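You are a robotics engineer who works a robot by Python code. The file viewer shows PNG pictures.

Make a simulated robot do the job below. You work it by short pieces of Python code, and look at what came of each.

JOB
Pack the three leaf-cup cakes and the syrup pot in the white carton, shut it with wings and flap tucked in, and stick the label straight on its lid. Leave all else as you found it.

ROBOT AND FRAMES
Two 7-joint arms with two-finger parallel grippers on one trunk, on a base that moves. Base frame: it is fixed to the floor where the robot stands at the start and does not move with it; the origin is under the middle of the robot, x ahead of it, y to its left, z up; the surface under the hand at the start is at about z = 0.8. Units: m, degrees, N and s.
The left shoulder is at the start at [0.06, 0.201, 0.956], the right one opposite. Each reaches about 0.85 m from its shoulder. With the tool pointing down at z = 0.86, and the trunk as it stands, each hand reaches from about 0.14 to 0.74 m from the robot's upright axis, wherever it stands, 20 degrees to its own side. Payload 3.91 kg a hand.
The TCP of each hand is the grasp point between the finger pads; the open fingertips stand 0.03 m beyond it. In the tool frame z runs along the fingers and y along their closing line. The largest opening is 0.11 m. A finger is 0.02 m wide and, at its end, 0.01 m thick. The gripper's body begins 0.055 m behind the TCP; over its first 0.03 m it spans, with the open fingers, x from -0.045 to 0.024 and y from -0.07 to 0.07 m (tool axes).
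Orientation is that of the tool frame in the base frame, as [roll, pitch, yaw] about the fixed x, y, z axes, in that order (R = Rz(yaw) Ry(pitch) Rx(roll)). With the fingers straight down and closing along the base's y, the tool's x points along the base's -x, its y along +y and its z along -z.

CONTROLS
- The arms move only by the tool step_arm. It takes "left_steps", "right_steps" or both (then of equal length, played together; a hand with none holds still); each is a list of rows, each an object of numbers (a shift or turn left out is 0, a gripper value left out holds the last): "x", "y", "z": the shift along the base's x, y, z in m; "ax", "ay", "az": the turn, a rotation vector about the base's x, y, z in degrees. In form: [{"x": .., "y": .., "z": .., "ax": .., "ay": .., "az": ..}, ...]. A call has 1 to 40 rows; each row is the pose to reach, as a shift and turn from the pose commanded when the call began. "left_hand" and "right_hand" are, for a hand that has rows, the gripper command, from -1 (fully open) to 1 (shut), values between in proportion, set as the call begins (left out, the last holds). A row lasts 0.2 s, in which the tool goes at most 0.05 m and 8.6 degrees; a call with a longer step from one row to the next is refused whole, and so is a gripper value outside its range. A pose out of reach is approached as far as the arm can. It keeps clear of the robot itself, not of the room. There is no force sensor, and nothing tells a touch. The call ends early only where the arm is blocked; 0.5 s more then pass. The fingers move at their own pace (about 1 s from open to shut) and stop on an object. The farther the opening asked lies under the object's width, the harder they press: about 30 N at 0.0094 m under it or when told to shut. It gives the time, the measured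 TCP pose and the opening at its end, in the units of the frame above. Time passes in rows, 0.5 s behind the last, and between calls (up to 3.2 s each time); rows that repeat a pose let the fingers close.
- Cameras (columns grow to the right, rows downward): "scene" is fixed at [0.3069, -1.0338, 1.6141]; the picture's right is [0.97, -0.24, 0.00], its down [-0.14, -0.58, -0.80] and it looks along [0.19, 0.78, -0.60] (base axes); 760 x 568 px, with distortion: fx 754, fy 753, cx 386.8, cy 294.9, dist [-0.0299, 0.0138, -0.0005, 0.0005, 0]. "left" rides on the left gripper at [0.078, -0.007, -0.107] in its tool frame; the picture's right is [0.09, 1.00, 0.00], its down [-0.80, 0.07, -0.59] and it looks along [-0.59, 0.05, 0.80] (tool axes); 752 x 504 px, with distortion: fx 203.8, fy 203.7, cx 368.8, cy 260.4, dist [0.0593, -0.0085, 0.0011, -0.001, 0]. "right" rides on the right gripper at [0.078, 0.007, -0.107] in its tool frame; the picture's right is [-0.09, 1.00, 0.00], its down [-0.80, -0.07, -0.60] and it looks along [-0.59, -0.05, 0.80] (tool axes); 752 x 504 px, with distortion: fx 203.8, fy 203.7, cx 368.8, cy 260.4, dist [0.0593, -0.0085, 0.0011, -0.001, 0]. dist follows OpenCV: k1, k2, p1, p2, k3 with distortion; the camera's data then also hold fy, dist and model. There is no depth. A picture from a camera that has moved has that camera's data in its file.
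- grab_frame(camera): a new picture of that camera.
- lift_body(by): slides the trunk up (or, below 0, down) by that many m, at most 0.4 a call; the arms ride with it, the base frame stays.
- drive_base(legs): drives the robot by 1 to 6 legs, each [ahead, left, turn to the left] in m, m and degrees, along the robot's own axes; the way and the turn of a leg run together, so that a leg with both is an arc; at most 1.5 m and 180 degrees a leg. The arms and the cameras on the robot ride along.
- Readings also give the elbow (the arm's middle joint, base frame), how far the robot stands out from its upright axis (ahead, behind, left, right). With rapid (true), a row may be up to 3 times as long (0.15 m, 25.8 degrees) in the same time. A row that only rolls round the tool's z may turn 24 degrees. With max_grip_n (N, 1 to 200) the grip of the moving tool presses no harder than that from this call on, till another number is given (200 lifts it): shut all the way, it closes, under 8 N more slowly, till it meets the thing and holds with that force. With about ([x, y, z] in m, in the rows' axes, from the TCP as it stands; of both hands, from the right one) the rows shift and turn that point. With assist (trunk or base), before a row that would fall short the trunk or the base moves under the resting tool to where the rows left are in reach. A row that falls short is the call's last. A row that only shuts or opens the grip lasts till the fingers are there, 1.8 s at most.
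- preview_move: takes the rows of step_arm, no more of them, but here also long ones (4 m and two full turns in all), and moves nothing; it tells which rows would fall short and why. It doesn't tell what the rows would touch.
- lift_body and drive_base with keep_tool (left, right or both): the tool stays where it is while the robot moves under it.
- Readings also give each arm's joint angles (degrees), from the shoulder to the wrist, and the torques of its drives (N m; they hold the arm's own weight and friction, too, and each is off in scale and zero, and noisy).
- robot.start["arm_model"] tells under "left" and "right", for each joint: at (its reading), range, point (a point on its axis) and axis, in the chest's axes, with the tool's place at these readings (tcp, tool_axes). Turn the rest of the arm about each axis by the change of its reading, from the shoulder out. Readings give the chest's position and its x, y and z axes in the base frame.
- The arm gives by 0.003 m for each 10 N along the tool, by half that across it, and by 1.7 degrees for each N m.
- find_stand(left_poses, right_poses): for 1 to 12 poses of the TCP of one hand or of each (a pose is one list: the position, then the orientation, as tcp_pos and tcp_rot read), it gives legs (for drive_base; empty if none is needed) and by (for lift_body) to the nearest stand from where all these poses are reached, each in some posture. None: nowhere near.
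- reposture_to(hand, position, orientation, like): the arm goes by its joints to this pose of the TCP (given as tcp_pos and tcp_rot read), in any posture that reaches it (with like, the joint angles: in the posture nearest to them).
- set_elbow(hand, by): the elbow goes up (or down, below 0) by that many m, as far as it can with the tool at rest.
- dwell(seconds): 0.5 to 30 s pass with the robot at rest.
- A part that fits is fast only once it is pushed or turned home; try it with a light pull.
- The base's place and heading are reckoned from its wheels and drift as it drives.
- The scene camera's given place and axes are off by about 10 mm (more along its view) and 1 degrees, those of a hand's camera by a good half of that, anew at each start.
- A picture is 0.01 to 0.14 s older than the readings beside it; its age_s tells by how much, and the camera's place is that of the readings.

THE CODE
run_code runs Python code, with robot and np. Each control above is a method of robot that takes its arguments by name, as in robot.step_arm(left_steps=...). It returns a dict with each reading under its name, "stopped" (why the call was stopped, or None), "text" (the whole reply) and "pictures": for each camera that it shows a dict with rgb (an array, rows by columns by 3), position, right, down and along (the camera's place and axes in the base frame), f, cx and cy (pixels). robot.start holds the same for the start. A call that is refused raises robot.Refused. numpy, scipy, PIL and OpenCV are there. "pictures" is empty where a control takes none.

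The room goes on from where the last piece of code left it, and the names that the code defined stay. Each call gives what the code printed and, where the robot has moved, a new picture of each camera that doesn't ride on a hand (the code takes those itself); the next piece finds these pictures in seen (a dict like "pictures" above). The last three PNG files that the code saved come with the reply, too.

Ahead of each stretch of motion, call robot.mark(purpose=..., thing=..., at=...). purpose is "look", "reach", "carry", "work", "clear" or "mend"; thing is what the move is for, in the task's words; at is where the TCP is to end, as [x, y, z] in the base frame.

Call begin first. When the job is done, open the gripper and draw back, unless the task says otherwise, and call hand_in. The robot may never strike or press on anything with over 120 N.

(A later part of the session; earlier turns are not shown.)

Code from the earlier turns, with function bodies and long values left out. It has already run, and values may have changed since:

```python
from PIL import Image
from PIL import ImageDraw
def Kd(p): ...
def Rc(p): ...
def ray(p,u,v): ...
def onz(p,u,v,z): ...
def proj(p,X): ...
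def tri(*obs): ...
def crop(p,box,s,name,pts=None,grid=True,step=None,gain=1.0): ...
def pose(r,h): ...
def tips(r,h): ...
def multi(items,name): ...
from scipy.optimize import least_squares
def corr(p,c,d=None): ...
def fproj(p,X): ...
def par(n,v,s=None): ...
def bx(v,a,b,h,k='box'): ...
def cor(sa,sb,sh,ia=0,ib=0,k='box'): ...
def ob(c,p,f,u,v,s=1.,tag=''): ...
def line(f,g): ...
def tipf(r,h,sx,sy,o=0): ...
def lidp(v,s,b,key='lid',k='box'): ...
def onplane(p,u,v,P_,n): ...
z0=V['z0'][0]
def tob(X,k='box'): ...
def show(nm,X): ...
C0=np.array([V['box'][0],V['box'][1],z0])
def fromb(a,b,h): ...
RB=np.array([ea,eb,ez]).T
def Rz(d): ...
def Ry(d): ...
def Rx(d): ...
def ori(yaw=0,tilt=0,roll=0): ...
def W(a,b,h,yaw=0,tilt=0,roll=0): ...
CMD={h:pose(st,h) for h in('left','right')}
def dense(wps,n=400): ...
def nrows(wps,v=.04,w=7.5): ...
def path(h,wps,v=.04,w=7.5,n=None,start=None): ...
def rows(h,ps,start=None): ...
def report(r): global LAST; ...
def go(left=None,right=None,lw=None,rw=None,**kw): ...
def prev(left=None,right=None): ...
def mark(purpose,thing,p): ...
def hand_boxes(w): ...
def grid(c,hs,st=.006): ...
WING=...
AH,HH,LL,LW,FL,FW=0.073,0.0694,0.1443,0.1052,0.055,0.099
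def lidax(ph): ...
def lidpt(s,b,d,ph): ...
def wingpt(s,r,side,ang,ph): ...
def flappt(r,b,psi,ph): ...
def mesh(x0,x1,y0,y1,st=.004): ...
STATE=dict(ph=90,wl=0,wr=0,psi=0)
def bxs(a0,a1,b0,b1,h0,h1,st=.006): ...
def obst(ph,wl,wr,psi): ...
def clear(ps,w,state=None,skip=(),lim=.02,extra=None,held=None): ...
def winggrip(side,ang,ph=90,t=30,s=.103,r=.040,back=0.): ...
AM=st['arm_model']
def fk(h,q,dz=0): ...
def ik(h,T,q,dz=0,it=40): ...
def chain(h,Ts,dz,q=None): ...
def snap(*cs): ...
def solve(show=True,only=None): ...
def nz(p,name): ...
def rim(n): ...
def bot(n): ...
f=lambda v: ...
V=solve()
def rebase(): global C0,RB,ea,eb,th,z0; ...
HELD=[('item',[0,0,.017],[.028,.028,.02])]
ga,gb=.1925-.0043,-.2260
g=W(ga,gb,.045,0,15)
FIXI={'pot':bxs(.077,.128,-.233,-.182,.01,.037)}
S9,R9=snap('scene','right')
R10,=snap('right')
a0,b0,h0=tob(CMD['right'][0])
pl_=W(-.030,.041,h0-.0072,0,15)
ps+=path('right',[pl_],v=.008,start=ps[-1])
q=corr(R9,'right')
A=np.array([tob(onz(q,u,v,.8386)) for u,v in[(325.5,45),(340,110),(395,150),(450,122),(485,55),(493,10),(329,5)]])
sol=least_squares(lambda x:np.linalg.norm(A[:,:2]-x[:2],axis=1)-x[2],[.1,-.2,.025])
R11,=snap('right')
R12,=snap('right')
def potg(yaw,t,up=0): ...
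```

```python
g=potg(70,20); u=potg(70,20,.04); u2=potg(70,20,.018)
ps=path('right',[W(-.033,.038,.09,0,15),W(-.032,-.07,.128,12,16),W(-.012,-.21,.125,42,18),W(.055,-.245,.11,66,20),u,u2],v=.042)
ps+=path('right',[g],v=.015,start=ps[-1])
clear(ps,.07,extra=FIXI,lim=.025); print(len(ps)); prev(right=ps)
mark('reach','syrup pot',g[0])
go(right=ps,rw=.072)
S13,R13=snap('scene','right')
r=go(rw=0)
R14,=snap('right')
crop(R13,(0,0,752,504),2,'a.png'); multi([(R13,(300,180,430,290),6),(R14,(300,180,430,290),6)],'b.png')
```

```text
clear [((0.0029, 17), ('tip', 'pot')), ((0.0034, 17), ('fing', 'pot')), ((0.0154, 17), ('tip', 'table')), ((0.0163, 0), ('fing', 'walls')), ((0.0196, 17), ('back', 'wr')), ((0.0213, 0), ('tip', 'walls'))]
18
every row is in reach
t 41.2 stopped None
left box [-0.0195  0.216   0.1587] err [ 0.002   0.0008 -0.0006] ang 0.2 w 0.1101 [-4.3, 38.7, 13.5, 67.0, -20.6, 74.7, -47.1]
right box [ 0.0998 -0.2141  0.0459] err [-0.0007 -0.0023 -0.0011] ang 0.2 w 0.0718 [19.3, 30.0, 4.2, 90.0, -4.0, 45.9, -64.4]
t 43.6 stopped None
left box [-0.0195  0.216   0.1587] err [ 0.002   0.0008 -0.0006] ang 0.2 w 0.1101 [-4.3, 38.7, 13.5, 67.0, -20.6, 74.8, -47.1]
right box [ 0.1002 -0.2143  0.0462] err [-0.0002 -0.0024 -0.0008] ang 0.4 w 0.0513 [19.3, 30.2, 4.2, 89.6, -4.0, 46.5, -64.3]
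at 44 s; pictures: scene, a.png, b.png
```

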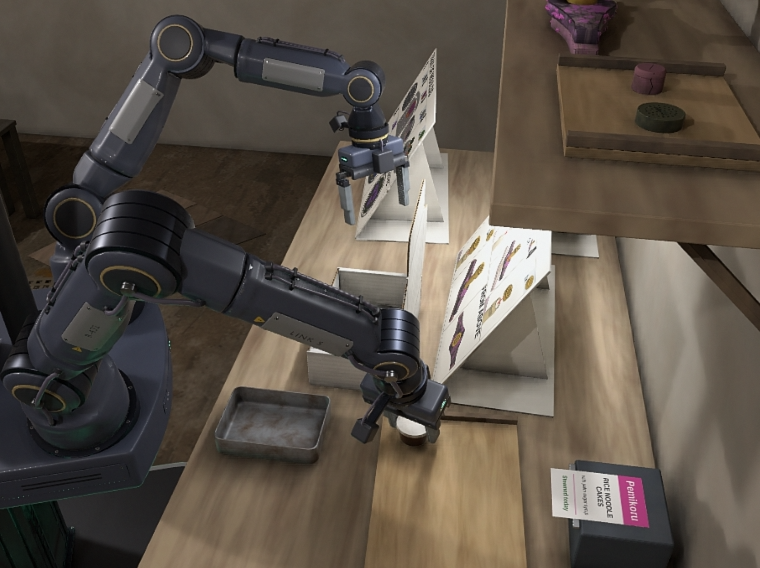

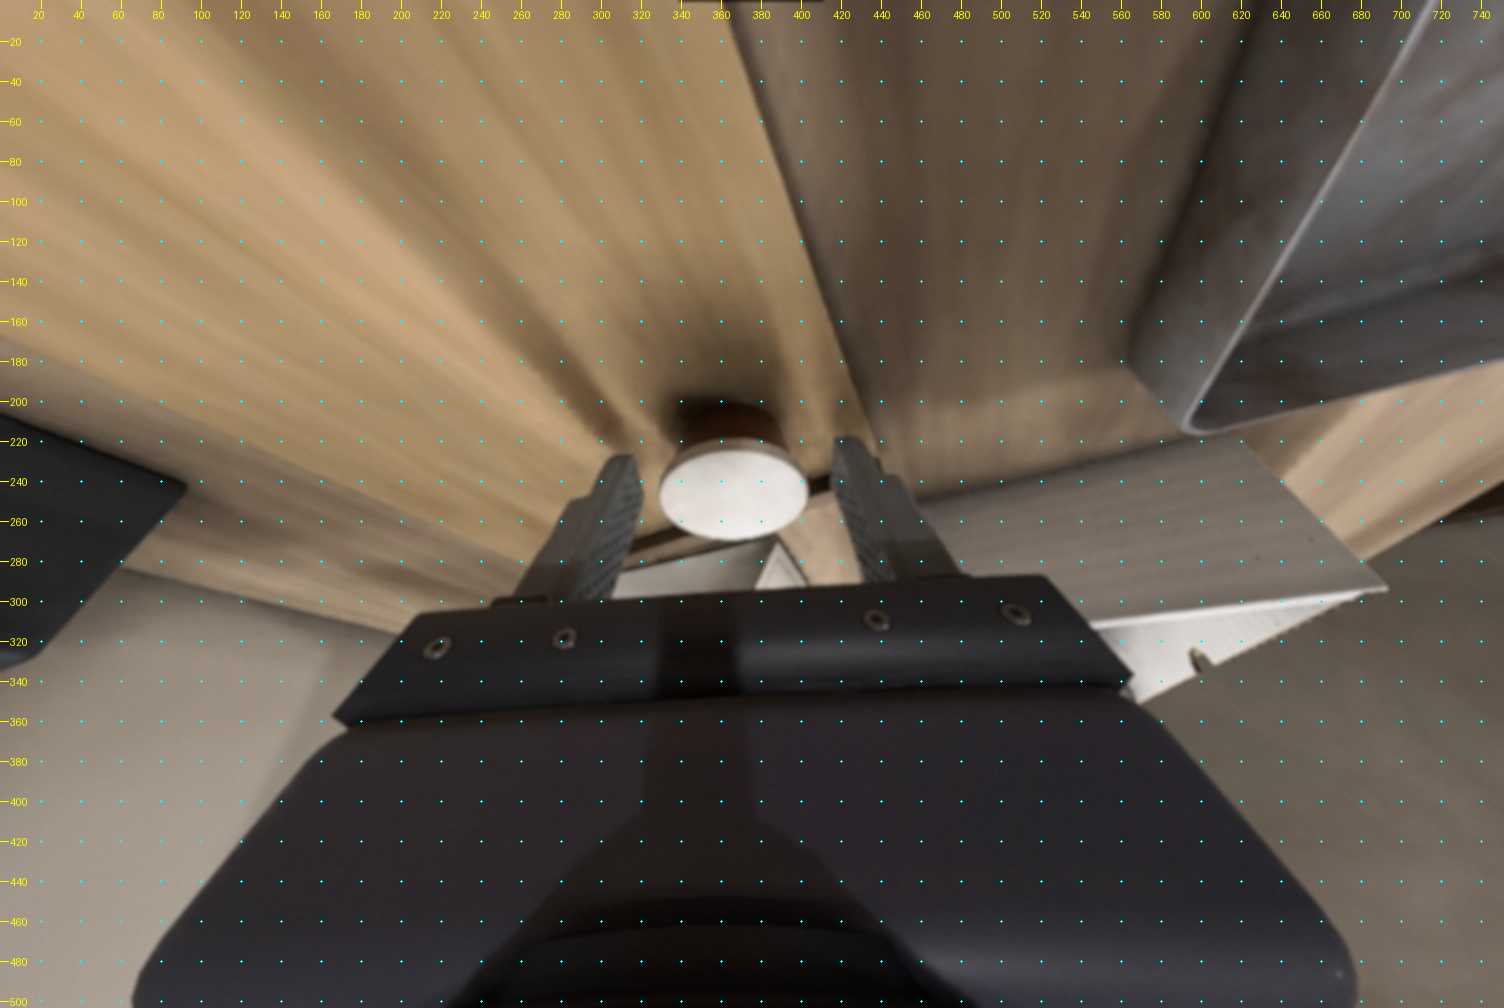

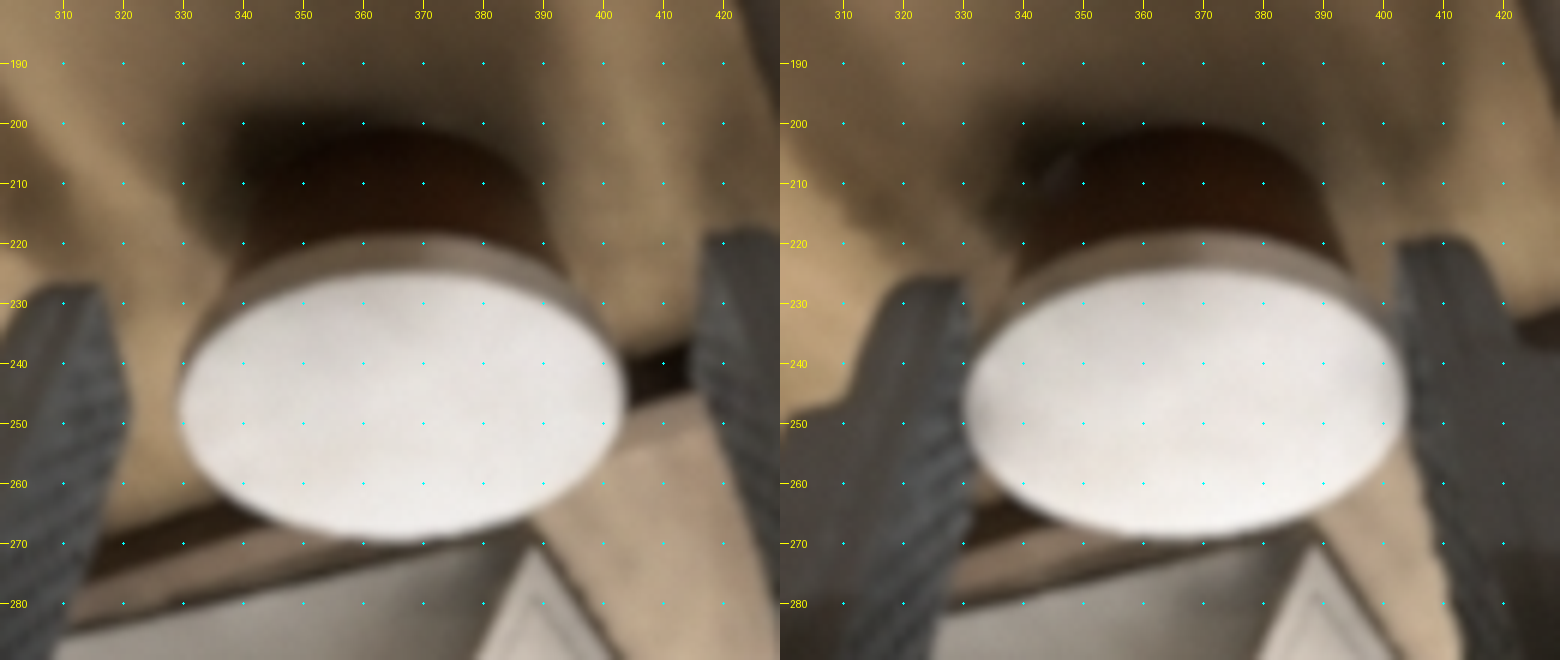

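```python
pl_=W(-.0305,-.041,.047-.0075,0,20)
ps=path('right',[potg(70,20,.02),W(.088,-.228,.09,70,20),W(.045,-.24,.118,62,20),W(-.012,-.195,.13,38,20),W(-.03,-.08,.125,8,20),W(-.032,-.043,.09,0,20),W(-.0305,-.041,.052,0,20)],v=.035)
ps+=path('right',[pl_],v=.008,start=ps[-1])
clear(ps,.052,held=[('item',[0,0,.017],[.026,.026,.02])]); print(len(ps))
mark('carry','syrup pot',pl_[0])
r=go(right=ps)
R15,=snap('right')
mark('clear','syrup pot',pl_[0])
r16=go(rw=.064)
S16,L16,R16=snap()
multi([(R15,(280,190,520,300),3),(R16,(280,190,520,300),3)],'b.png'); crop(R16,(0,0,752,400),2,'a.png')
```

```text
clear [((-0.0022, 18), ('item', 'table')), ((0.0088, 18), ('tip', 'table')), ((0.0124, 10), ('item', 'walls')), ((0.0136, 18), ('body', 'walls')), ((0.0179, 18), ('fing', 'walls')), ((0.0181, 11), ('tip', 'walls'))]
19
t 47.6 stopped None
left box [-0.0218  0.2162  0.1583] err [-0.0002  0.001  -0.001 ] ang 0.2 w 0.1101 [-4.3, 38.8, 13.5, 67.0, -20.6, 74.7, -47.1]
right box [-0.0322 -0.0404  0.0407] err [-0.0017  0.0006  0.0012] ang 0.2 w 0.0513 [-22.9, 33.5, -0.3, 109.7, -52.8, 41.6, 82.9]
t 48.3 stopped None
left box [-0.0216  0.2163  0.1581] err [-0.      0.0011 -0.0012] ang 0.2 w 0.1101 [-4.3, 38.8, 13.5, 67.0, -20.6, 74.7, -47.1]
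right box [-0.0313 -0.0416  0.0391] err [-0.0008 -0.0006 -0.0004] ang 0.2 w 0.0642 [-22.9, 33.7, -0.4, 109.8, -53.0, 41.3, 83.0]
at 48 s; pictures: scene, b.png, a.png
```

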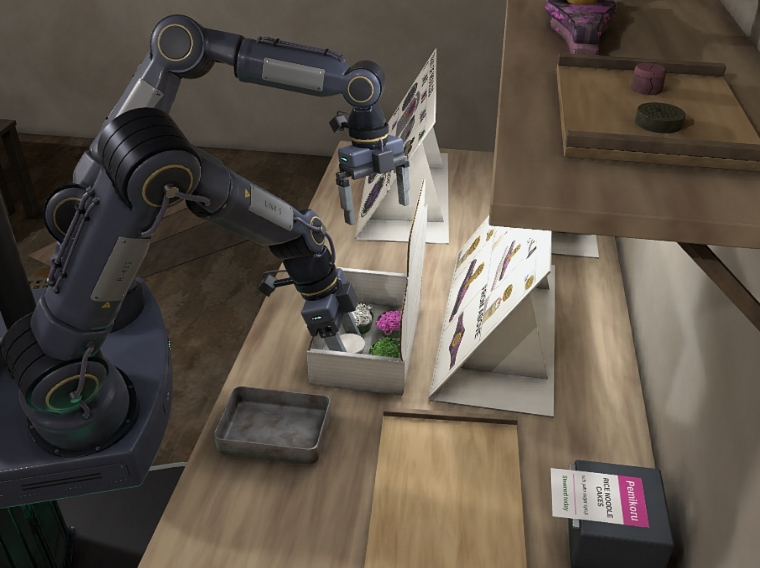

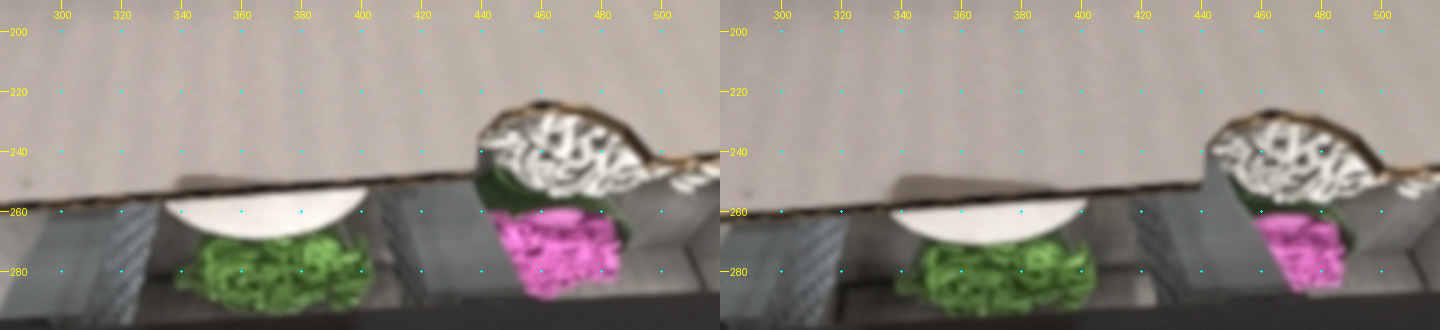

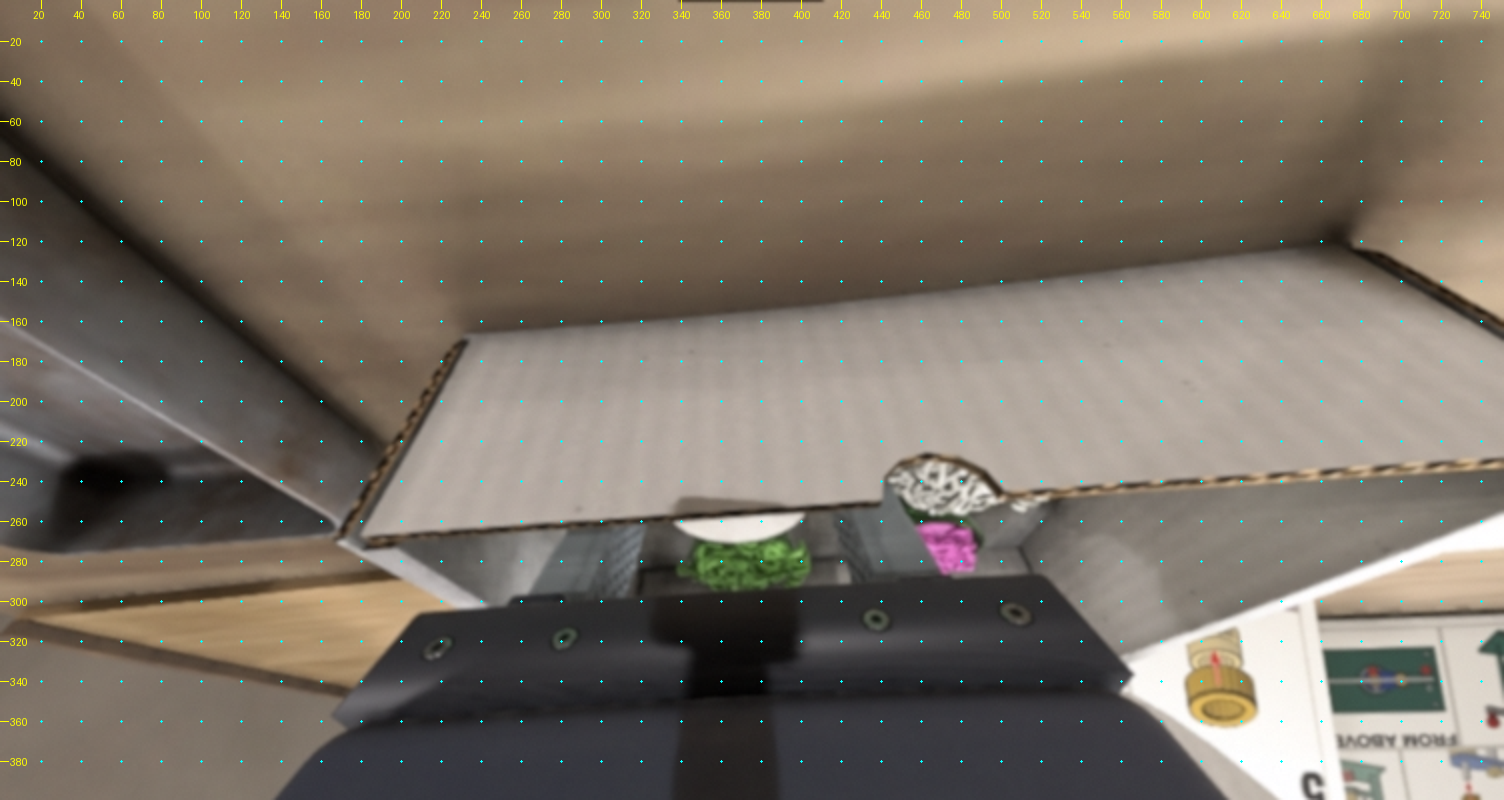

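```python
q=corr(R16,'right')
for u,v in[(183,272),(300,263),(440,251),(503,247),(700,232)]: print('front top',tob(onz(q,u,v,z0+.069)))
for u,v in[(168,269)]: print('side top corner',tob(onz(q,u,v,z0+.069)))
for u,v in[(233,166),(450,147),(670,121)]: print('front bottom',tob(onz(q,u,v,z0+.000)))
def chain2(h,Ts,dz,q,n=6):
    rg=np.array(AM[h]['range']); T0=fk(h,q,dz)[:2]
    for nm,T in Ts:
        mm=999
        for P_ in path(h,[T],start=T0,n=n):
            q,e,pts=ik(h,P_,q,dz,it=14); mm=min(mm,np.minimum(q-rg[:,0],rg[:,1]-q).min())
        T0=T
        print('  ',h,nm,'e%.3f'%e,np.round(q).astype(int),'margin',int(mm),'elbow',tob(pts[3]).round(2))
    return q
for dz in(0.0,.1):
  print(dz)
  for roll in(90,-90):
    chain2('right',[('pre',W(.0,-.2,.2,0,40,roll)),('lab0',W(.2,-.354,.1,0,90,roll)),('label',W(.265,-.354,.1,0,90,roll)),('mid',W(0,-.2,.16,0,80,roll)),('lab2',W(-.06,0,.11,0,70,roll))],dz,r16['right_joint angles'])
  chain2('left',[('pre',winggrip(1,0,t=15,s=.098,r=.036,back=.06)),('w0',winggrip(1,0,t=15,s=.098,r=.036)),('w0 25',winggrip(1,0,t=25,s=.098,r=.036)),('w60',winggrip(1,60,t=30,s=.098,r=.036)),('w130',winggrip(1,130,t=38,s=.098,r=.036))],dz,r16['left_joint angles'])
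```

```text
front top [-0.0745 -0.1106  0.069 ]
front top [-0.0746 -0.0652  0.069 ]
front top [-0.0755 -0.0116  0.069 ]
front top [-0.075   0.0108  0.069 ]
front top [-0.0751  0.071   0.069 ]
side top corner [-0.0773 -0.1137  0.069 ]
front bottom [-0.0758 -0.113   0.    ]
front bottom [-0.0747  0.0088  0.    ]
front bottom [-0.0735  0.1143  0.    ]
0.0
   right pre e0.000 [-29  -2 -17 119 -61  44 156] margin 16 elbow [-0.34 -0.4   0.47]
   right lab0 e0.057 [  75  118  120  108 -164   45  118] margin 0 elbow [-0.23 -0.46 -0.09]
   right label e0.046 [  64  118  129   93 -164   39  110] margin 0 elbow [-0.18 -0.42 -0.08]
   right mid e0.003 [  59   79   96  144 -164  109  168] margin 0 elbow [-0.11 -0.49  0.12]
   right lab2 e0.150 [  12   94   81  125 -164  115  172] margin 0 elbow [-0.05 -0.22  0.11]
   right pre e0.000 [ -8  -2   4 119 -60  44 -25] margin 32 elbow [-0.35 -0.4   0.47]
   right lab0 e0.181 [  36   37    4  112 -164   66   76] margin 0 elbow [-0.15 -0.42  0.37]
   right label e0.056 [ -12   95 -100   93 -164   59  169] margin 0 elbow [-0.1  -0.09  0.15]
   right mid e0.000 [ -64   31  -65  144 -154   56   87] margin 0 elbow [-0.33 -0.21  0.48]
   right lab2 e0.000 [-78  52 -41 123 -96  45  62] margin 8 elbow [-0.39 -0.1   0.44]
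   left pre e0.241 [-18  70  16   2 -21 115 -97] margin 0 elbow [-0.2   0.09  0.22]
   left w0 e0.060 [-19  77  14   2 -19 115 -96] margin 0 elbow [-0.21  0.14  0.26]
   left w0 25 e0.071 [-15  78  18   2 -13 115 -95] margin 0 elbow [-0.21  0.15  0.25]
   left w60 e0.000 [-13  36  10  73 -10  53 -31] margin 11 elbow [-0.37  0.21  0.43]
   left w130 e0.000 [-60  48 -36  76 -25  51  63] margin 64 elbow [-0.36  0.02  0.44]
0.1
   right pre e0.043 [-63  20 -66 129 -76  14 172] margin 0 elbow [-0.32 -0.28  0.59]
   right lab0 e0.095 [  79  118  118  104 -164   31  110] margin 0 elbow [-0.24 -0.47  0.01]
   right label e0.120 [  65  118  131   90 -164   27  101] margin 0 elbow [-0.19 -0.43  0.01]
   right mid e0.158 [  65   83   69  147 -164  103  172] margin 0 elbow [-0.14 -0.51  0.19]
   right lab2 e0.178 [  21  104   65  125 -164  115  172] margin 0 elbow [-0.06 -0.25  0.14]
   right pre e0.000 [-10   9  -5 129 -88  32   6] margin 23 elbow [-0.29 -0.36  0.57]
   right lab0 e0.024 [  -9   86  -71  102 -164   75  139] margin 0 elbow [-0.08 -0.13  0.3 ]
   right label e0.001 [  -7   93  -81   87 -164   63  147] margin 0 elbow [-0.08 -0.12  0.25]
   right mid e0.000 [ -51   68  -58  143 -155   70  123] margin 0 elbow [-0.26 -0.04  0.46]
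   right lab2 e0.000 [ -72   71  -36  121 -104   46   85] margin 9 elbow [-0.38 -0.02  0.46]
   left pre e0.000 [-13  70  19  14 -22 103 -94] margin 11 elbow [-0.23  0.18  0.39]
   left w0 e0.000 [-11  67  16  31 -19  90 -91] margin 13 elbow [-0.24  0.19  0.4 ]
   left w0 25 e0.000 [ -7  69  19  27 -12  92 -95] margin 22 elbow [-0.24  0.21  0.38]
   left w60 e0.000 [-11  42   6  82  -7  38 -35] margin 30 elbow [-0.34  0.22  0.51]
   left w130 e0.000 [-67  64 -54  84   0  34  52] margin 54 elbow [-0.34 -0.06  0.49]
at 48 s; pictures: none, as the robot has not moved
```

```python
mark('clear','syrup pot',CMD['right'][0]+[0,0,.11])
r=robot.lift_body(by=.11)
for h in CMD: CMD[h]=(CMD[h][0]+[0,0,.11],CMD[h][1])
report(r); print(r['chest position'],r['trunk travel left (down, up)'])
S17,L17,R17=snap(); r17=r
crop(L17,(150,120,500,320),4,'a.png'); crop(R17,(150,100,600,320),3,'b.png')
```

```text
t 50.2 stopped None
left box [-0.0214  0.217   0.2696] err [0.0001 0.0018 0.0003] ang 0.2 w 0.1101 [-4.1, 38.9, 13.9, 67.0, -20.9, 74.8, -47.0]
right box [-0.0312 -0.0406  0.1491] err [-0.0007  0.0004 -0.0004] ang 0.2 w 0.0642 [-22.8, 33.6, -0.3, 109.7, -52.9, 41.5, 83.0]
[0.0034, -0.0002, 1.066] [-0.51, 0.08]
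at 50 s; pictures: scene, a.png, b.png
```

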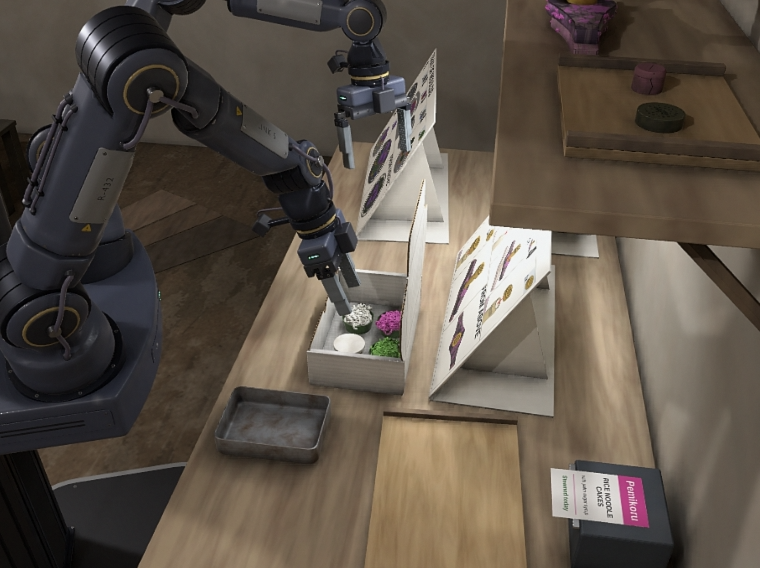

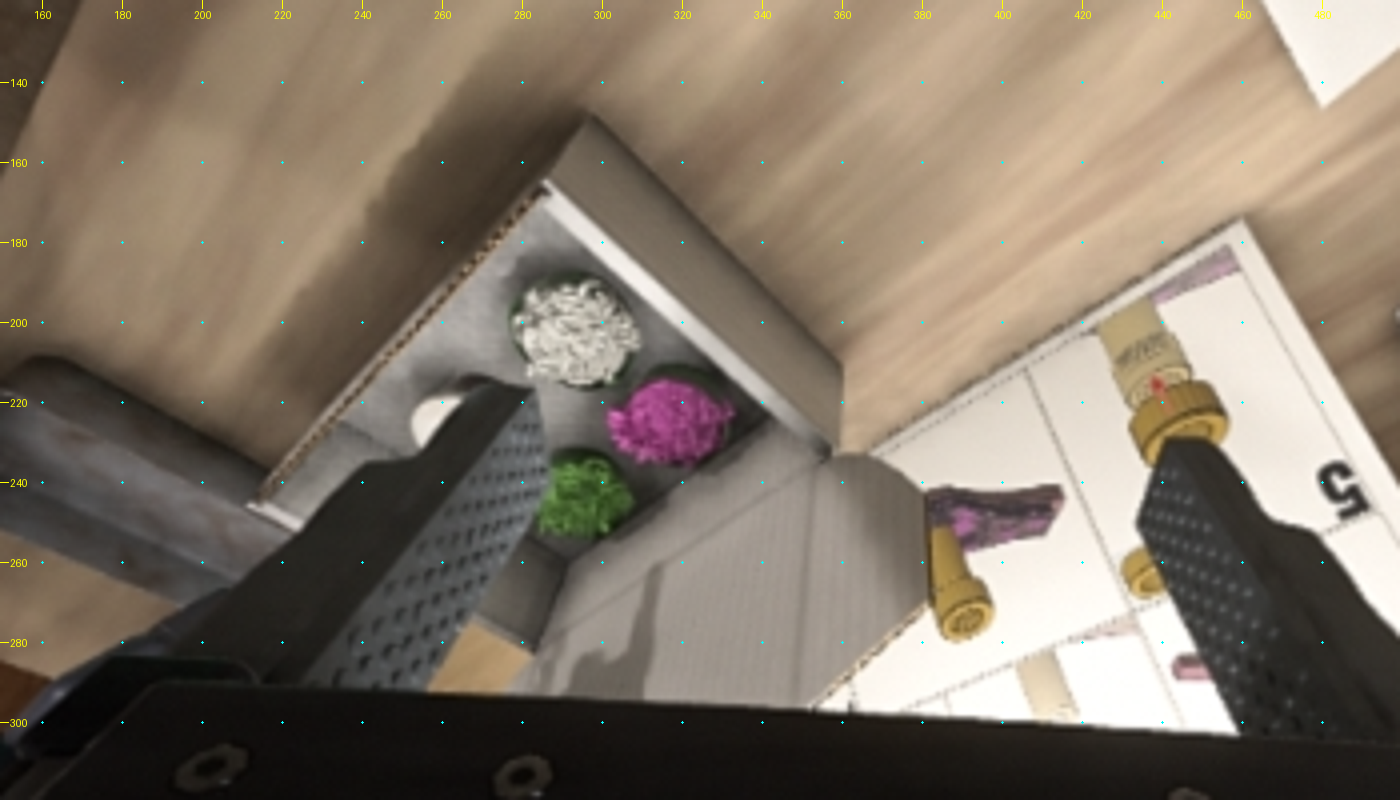

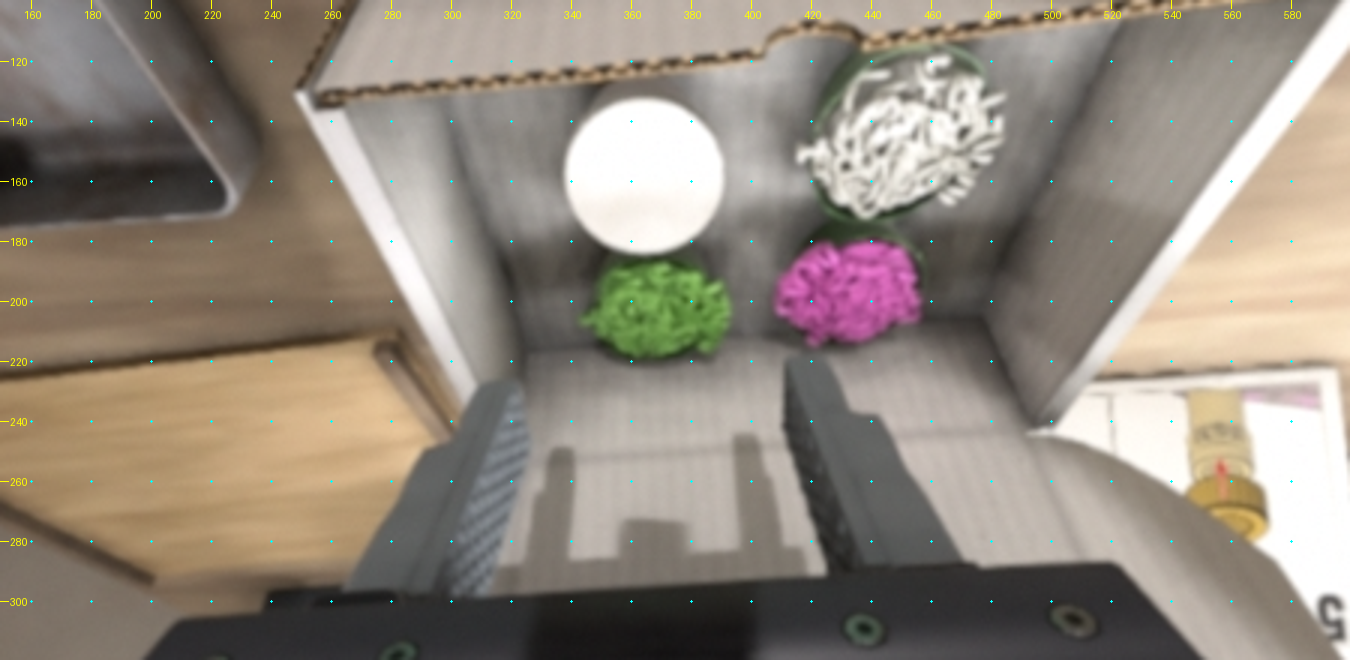

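```python
def edges(ph=90,wl=0,wr=0,psi=0):
    E=[]; D,Wd,H=V['dim']
    for h in(0,H):
        E.append(np.array([[-D/2,-Wd/2,h],[-D/2,Wd/2,h],[D/2,Wd/2,h],[D/2,-Wd/2,h],[-D/2,-Wd/2,h]]))
    s=np.array([0,LL,LL,0,0]);b=np.array([-LW,-LW,LW,LW,-LW]); E.append(lidpt(s,b,0*s,ph))
    E.append(wingpt(WING[:,0],WING[:,1],1,wl,ph));E.append(wingpt(WING[:,0],WING[:,1],-1,wr,ph))
    E.append(flappt(np.array([0,FL,FL,0]),np.array([-FW,-FW+.008,FW-.008,FW]),psi,ph)); return E
def overlay(p,c,box,s,name,E=None,gain=1.,**kw):
    crop(p,box,s,name,gain=gain); im=Image.open(name); d=ImageDraw.Draw(im); q=corr(p,c)
    for e in (E if E is not None else edges(**{**STATE,**kw})):
        for A,B in zip(e[:-1],e[1:]):
            n=max(2,int(np.linalg.norm(A-B)/.004)); X=C0+np.linspace(A,B,n)@RB.T
            cc=(X-q['position'])@Rc(q); ok=(cc[:,2]>.01)&(np.hypot(cc[:,0],cc[:,1])<2.3*cc[:,2])
            for (u,v),k in zip(fproj(q,X),ok):
                if k: x=(u-box[0]+.5)*s;y=(v-box[1]+.5)*s; d.ellipse([x-1,y-1,x+1,y+1],fill=(255,0,0))
    im.save(name)
overlay(L17,'left',(200,130,420,310),6,'a.png'); overlay(R17,'right',(220,70,640,330),3,'b.png')
def wg(side,ang,back=0.,t=None): return winggrip(side,ang,t=np.interp(ang,[0,130],[22,38]) if t is None else t,s=.098,r=.036,back=back)
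pl=path('left',[wg(1,0,.075),wg(1,0,.045)])
pr=path('right',[W(-.01,-.12,.21,35,20),W(.045,-.18,.255,75,22),wg(-1,0,.055),wg(-1,0,.045)])
n=max(len(pl),len(pr)); print(n)
pl=path('left',[wg(1,0,.075),wg(1,0,.045)],n=n)
clear(pl,.11,lim=.03);clear(pl[6:],.04,lim=.03);clear(pr,.05,lim=.03); prev(pl,pr)
a=pl+path('left',[wg(1,0)],start=pl[-1])+[wg(1,x) for x in range(15,136,15)]
b=pr+path('right',[wg(-1,0)],start=pr[-1])+[wg(-1,x) for x in range(15,136,15)]
prev(left=a); prev(right=b)
```

```text
14
clear []
clear [((0.0269, 7), ('tip', 'wl'))]
clear []
every row is in reach
left hand would fall short: row 25, 26 (row 25: the arm would meet the other arm; short by 0.006 m and 6.0 degrees; the last pose is in reach with the trunk moved by -0.2 m; with assist the robot looks for a place from which the rows are in reach)
every row is in reach
at 50 s; pictures: scene, a.png, b.png
```

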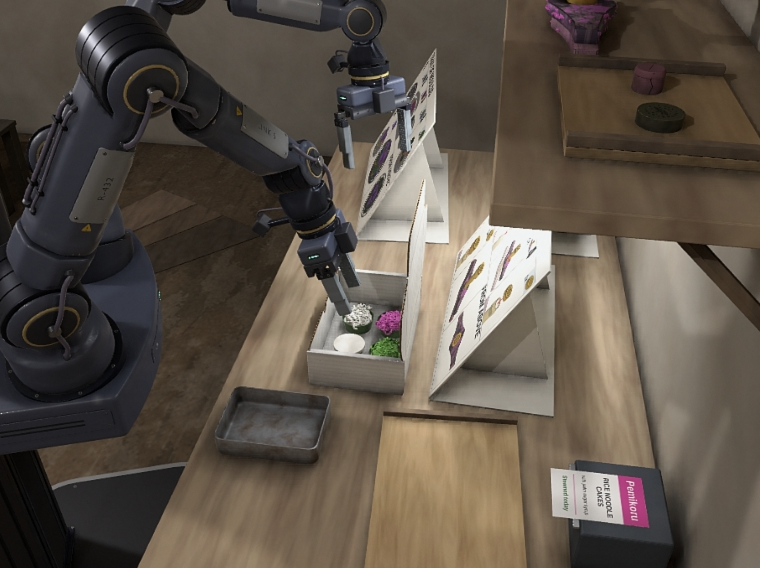

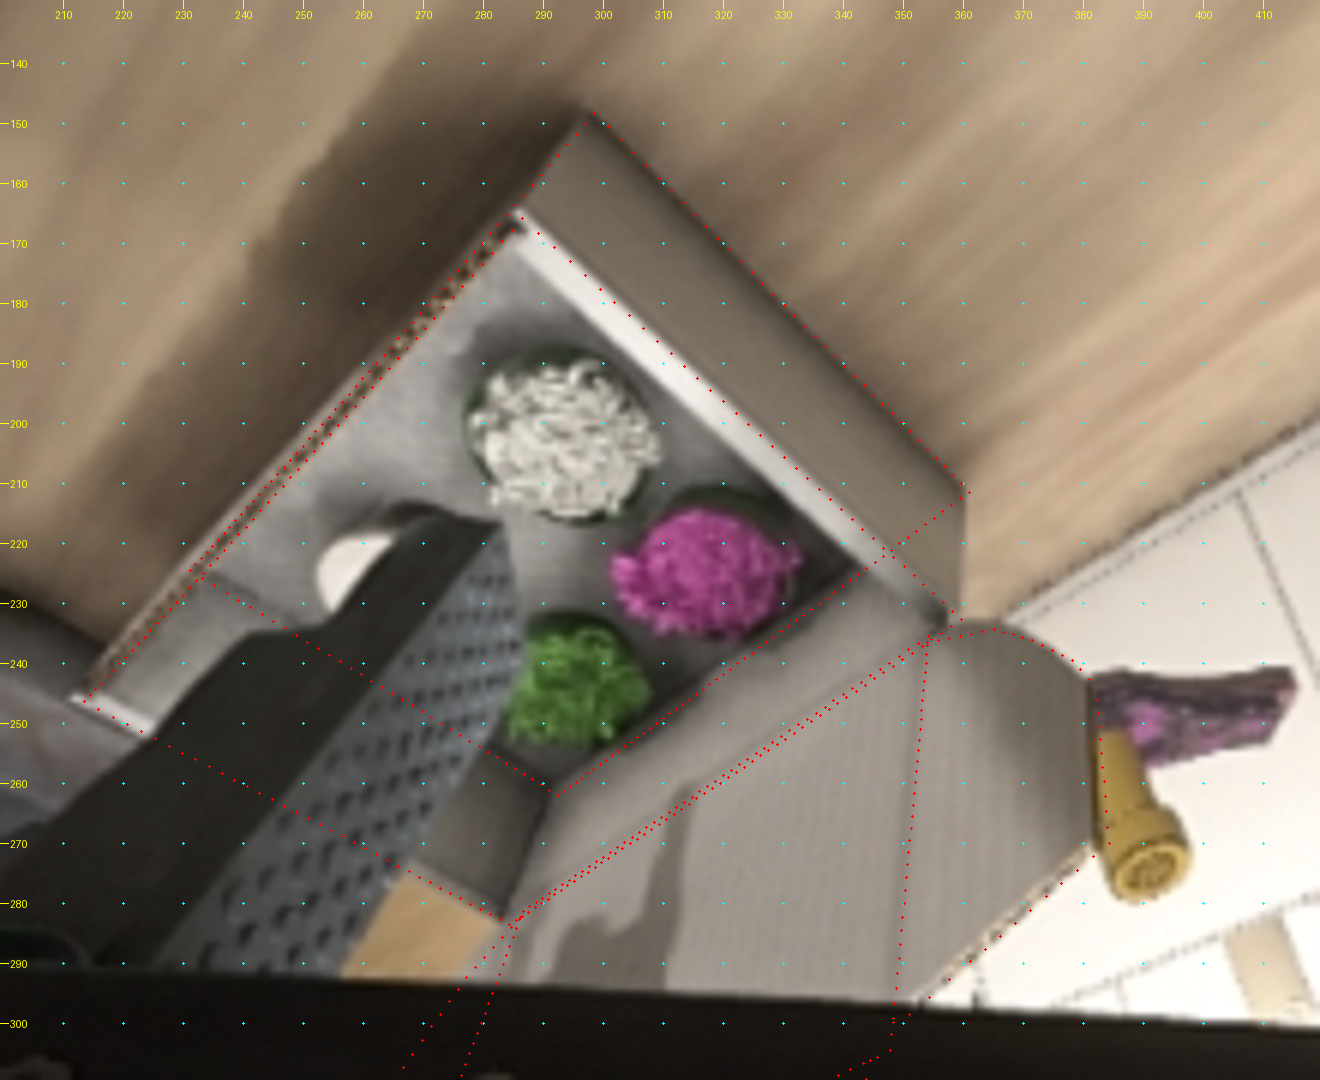

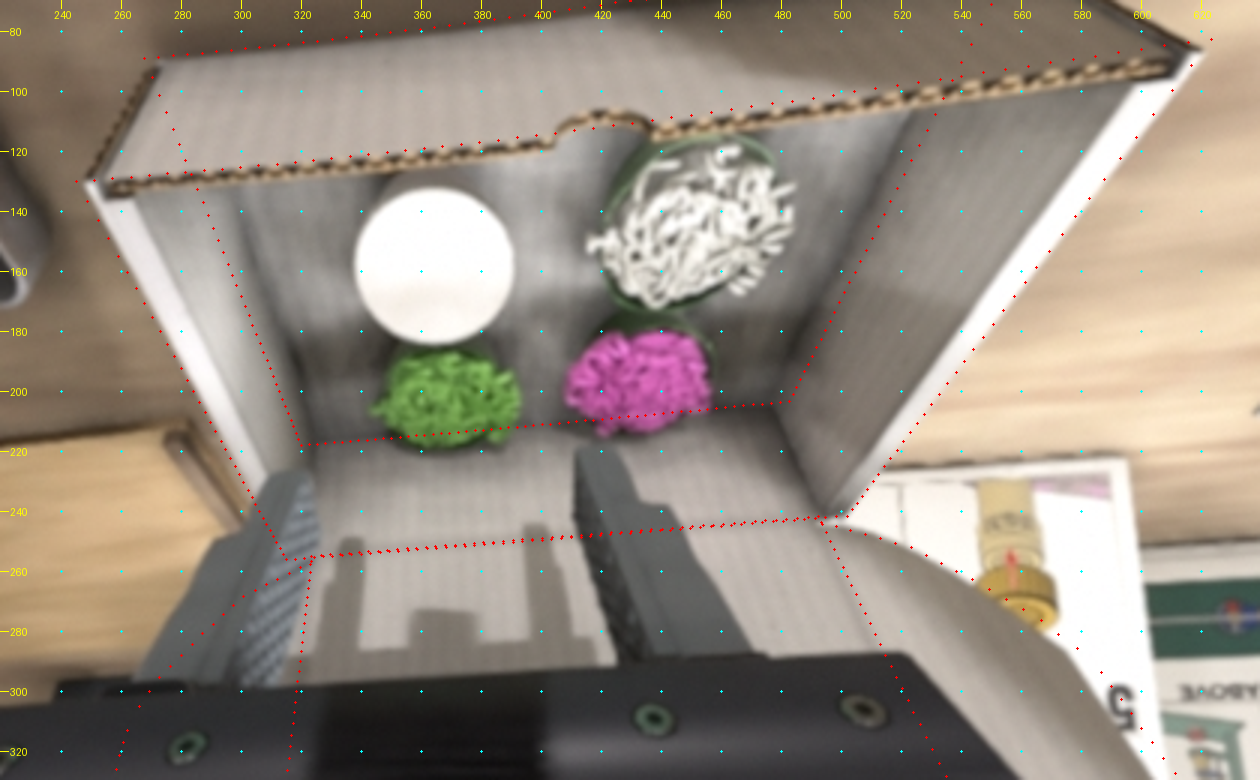

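```python
mark('reach','wings of the carton',wg(1,0)[0])
r18=go(pl,pr,lw=.036,rw=.036)
S18,L18,R18=snap()
overlay(L18,'left',(250,130,490,310),5,'a.png'); overlay(R18,'right',(250,130,490,310),5,'b.png')
```

```text
t 54.1 stopped None
left box [0.0729 0.1701 0.238 ] err [-0.0001  0.0008  0.0011] ang 0.2 w 0.0358 [-7.5, 68.6, 23.2, 21.7, -18.8, 98.8, -94.0]
right box [ 0.0727 -0.1709  0.2359] err [-0.0003 -0.0016 -0.001 ] ang 0.2 w 0.0364 [26.8, 26.7, 25.8, 85.3, -11.5, 62.6, -69.7]
at 54 s; pictures: scene, a.png, b.png
```

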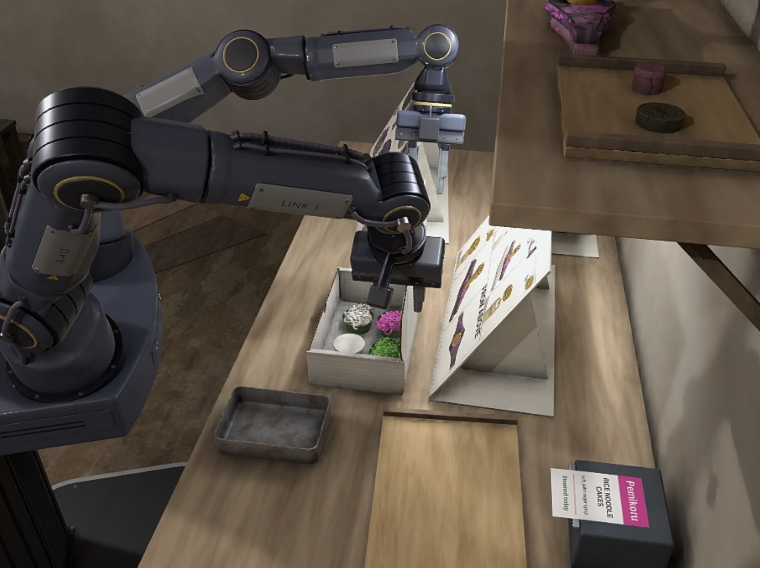

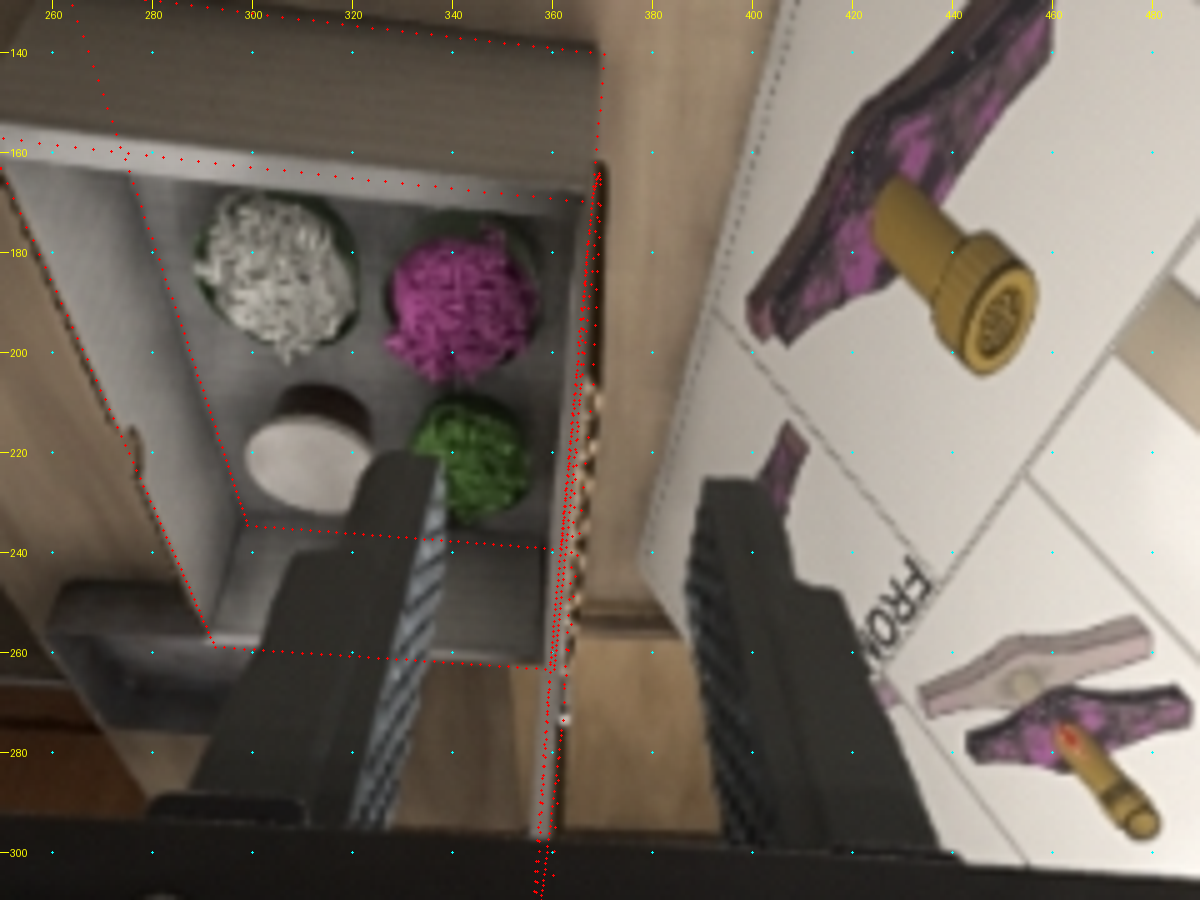

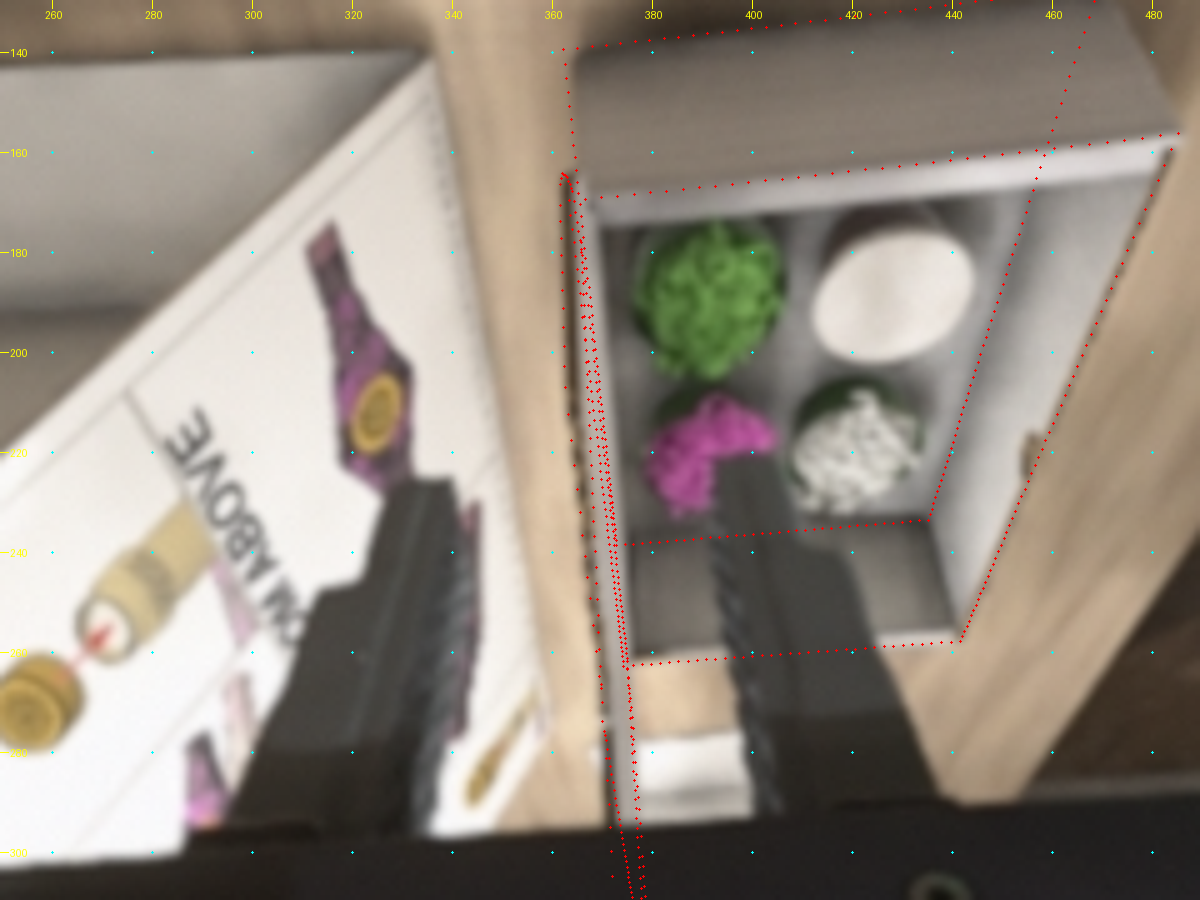

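```python
AH=.0735
pl=path('left',[wg(1,0)],v=.015); pr=path('right',[wg(-1,0)],n=len(pl))
go(pl,pr,lw=.02,rw=.02,max_grip_n=200)
def arc(f,a0,a1,step=6.5,hold=0):
    n=1
    prof=lambda n:np.minimum(1,np.minimum((np.arange(n)+.9)/2.0,(n-np.arange(n)-.4)/2.5))
    while prof(n).sum()*step<abs(a1-a0): n+=1
    u=np.cumsum(prof(n)); u/=u[-1]; return [f(a0)]*hold+[f(a0+(a1-a0)*x) for x in u]
pl=arc(lambda x:wg(1,x),0,115,hold=1)
mark('work','left wing',pl[-1][0])
r19=go(pl,[CMD['right']],lw=.0065,rw=.0065)
S19,L19,R19=snap()
overlay(L19,'left',(250,130,490,310),5,'a.png',wl=115); overlay(R19,'right',(300,130,540,310),5,'b.png',wl=115)
```

```text
t 55.7 stopped None
left box [0.0739 0.1534 0.1953] err [0.0004 0.001  0.0001] ang 0.3 w 0.0201 [-6.1, 68.6, 23.1, 30.6, -18.6, 90.5, -92.6]
right box [ 0.0749 -0.1528  0.1936] err [ 0.0014 -0.0003 -0.0016] ang 0.1 w 0.0205 [25.6, 31.1, 24.5, 87.6, -13.4, 56.2, -68.4]
t 61.2 stopped None
left box [0.0248 0.0826 0.1929] err [-0.0001  0.0001  0.0013] ang 0.2 w 0.0063 [-58.4, 52.3, -41.5, 91.8, -12.5, 23.5, 43.4]
right box [ 0.0745 -0.1529  0.1936] err [ 0.001  -0.0005 -0.0016] ang 0.1 w 0.0064 [25.5, 31.2, 24.4, 87.5, -13.4, 56.2, -68.3]
at 61 s; pictures: scene, a.png, b.png
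```

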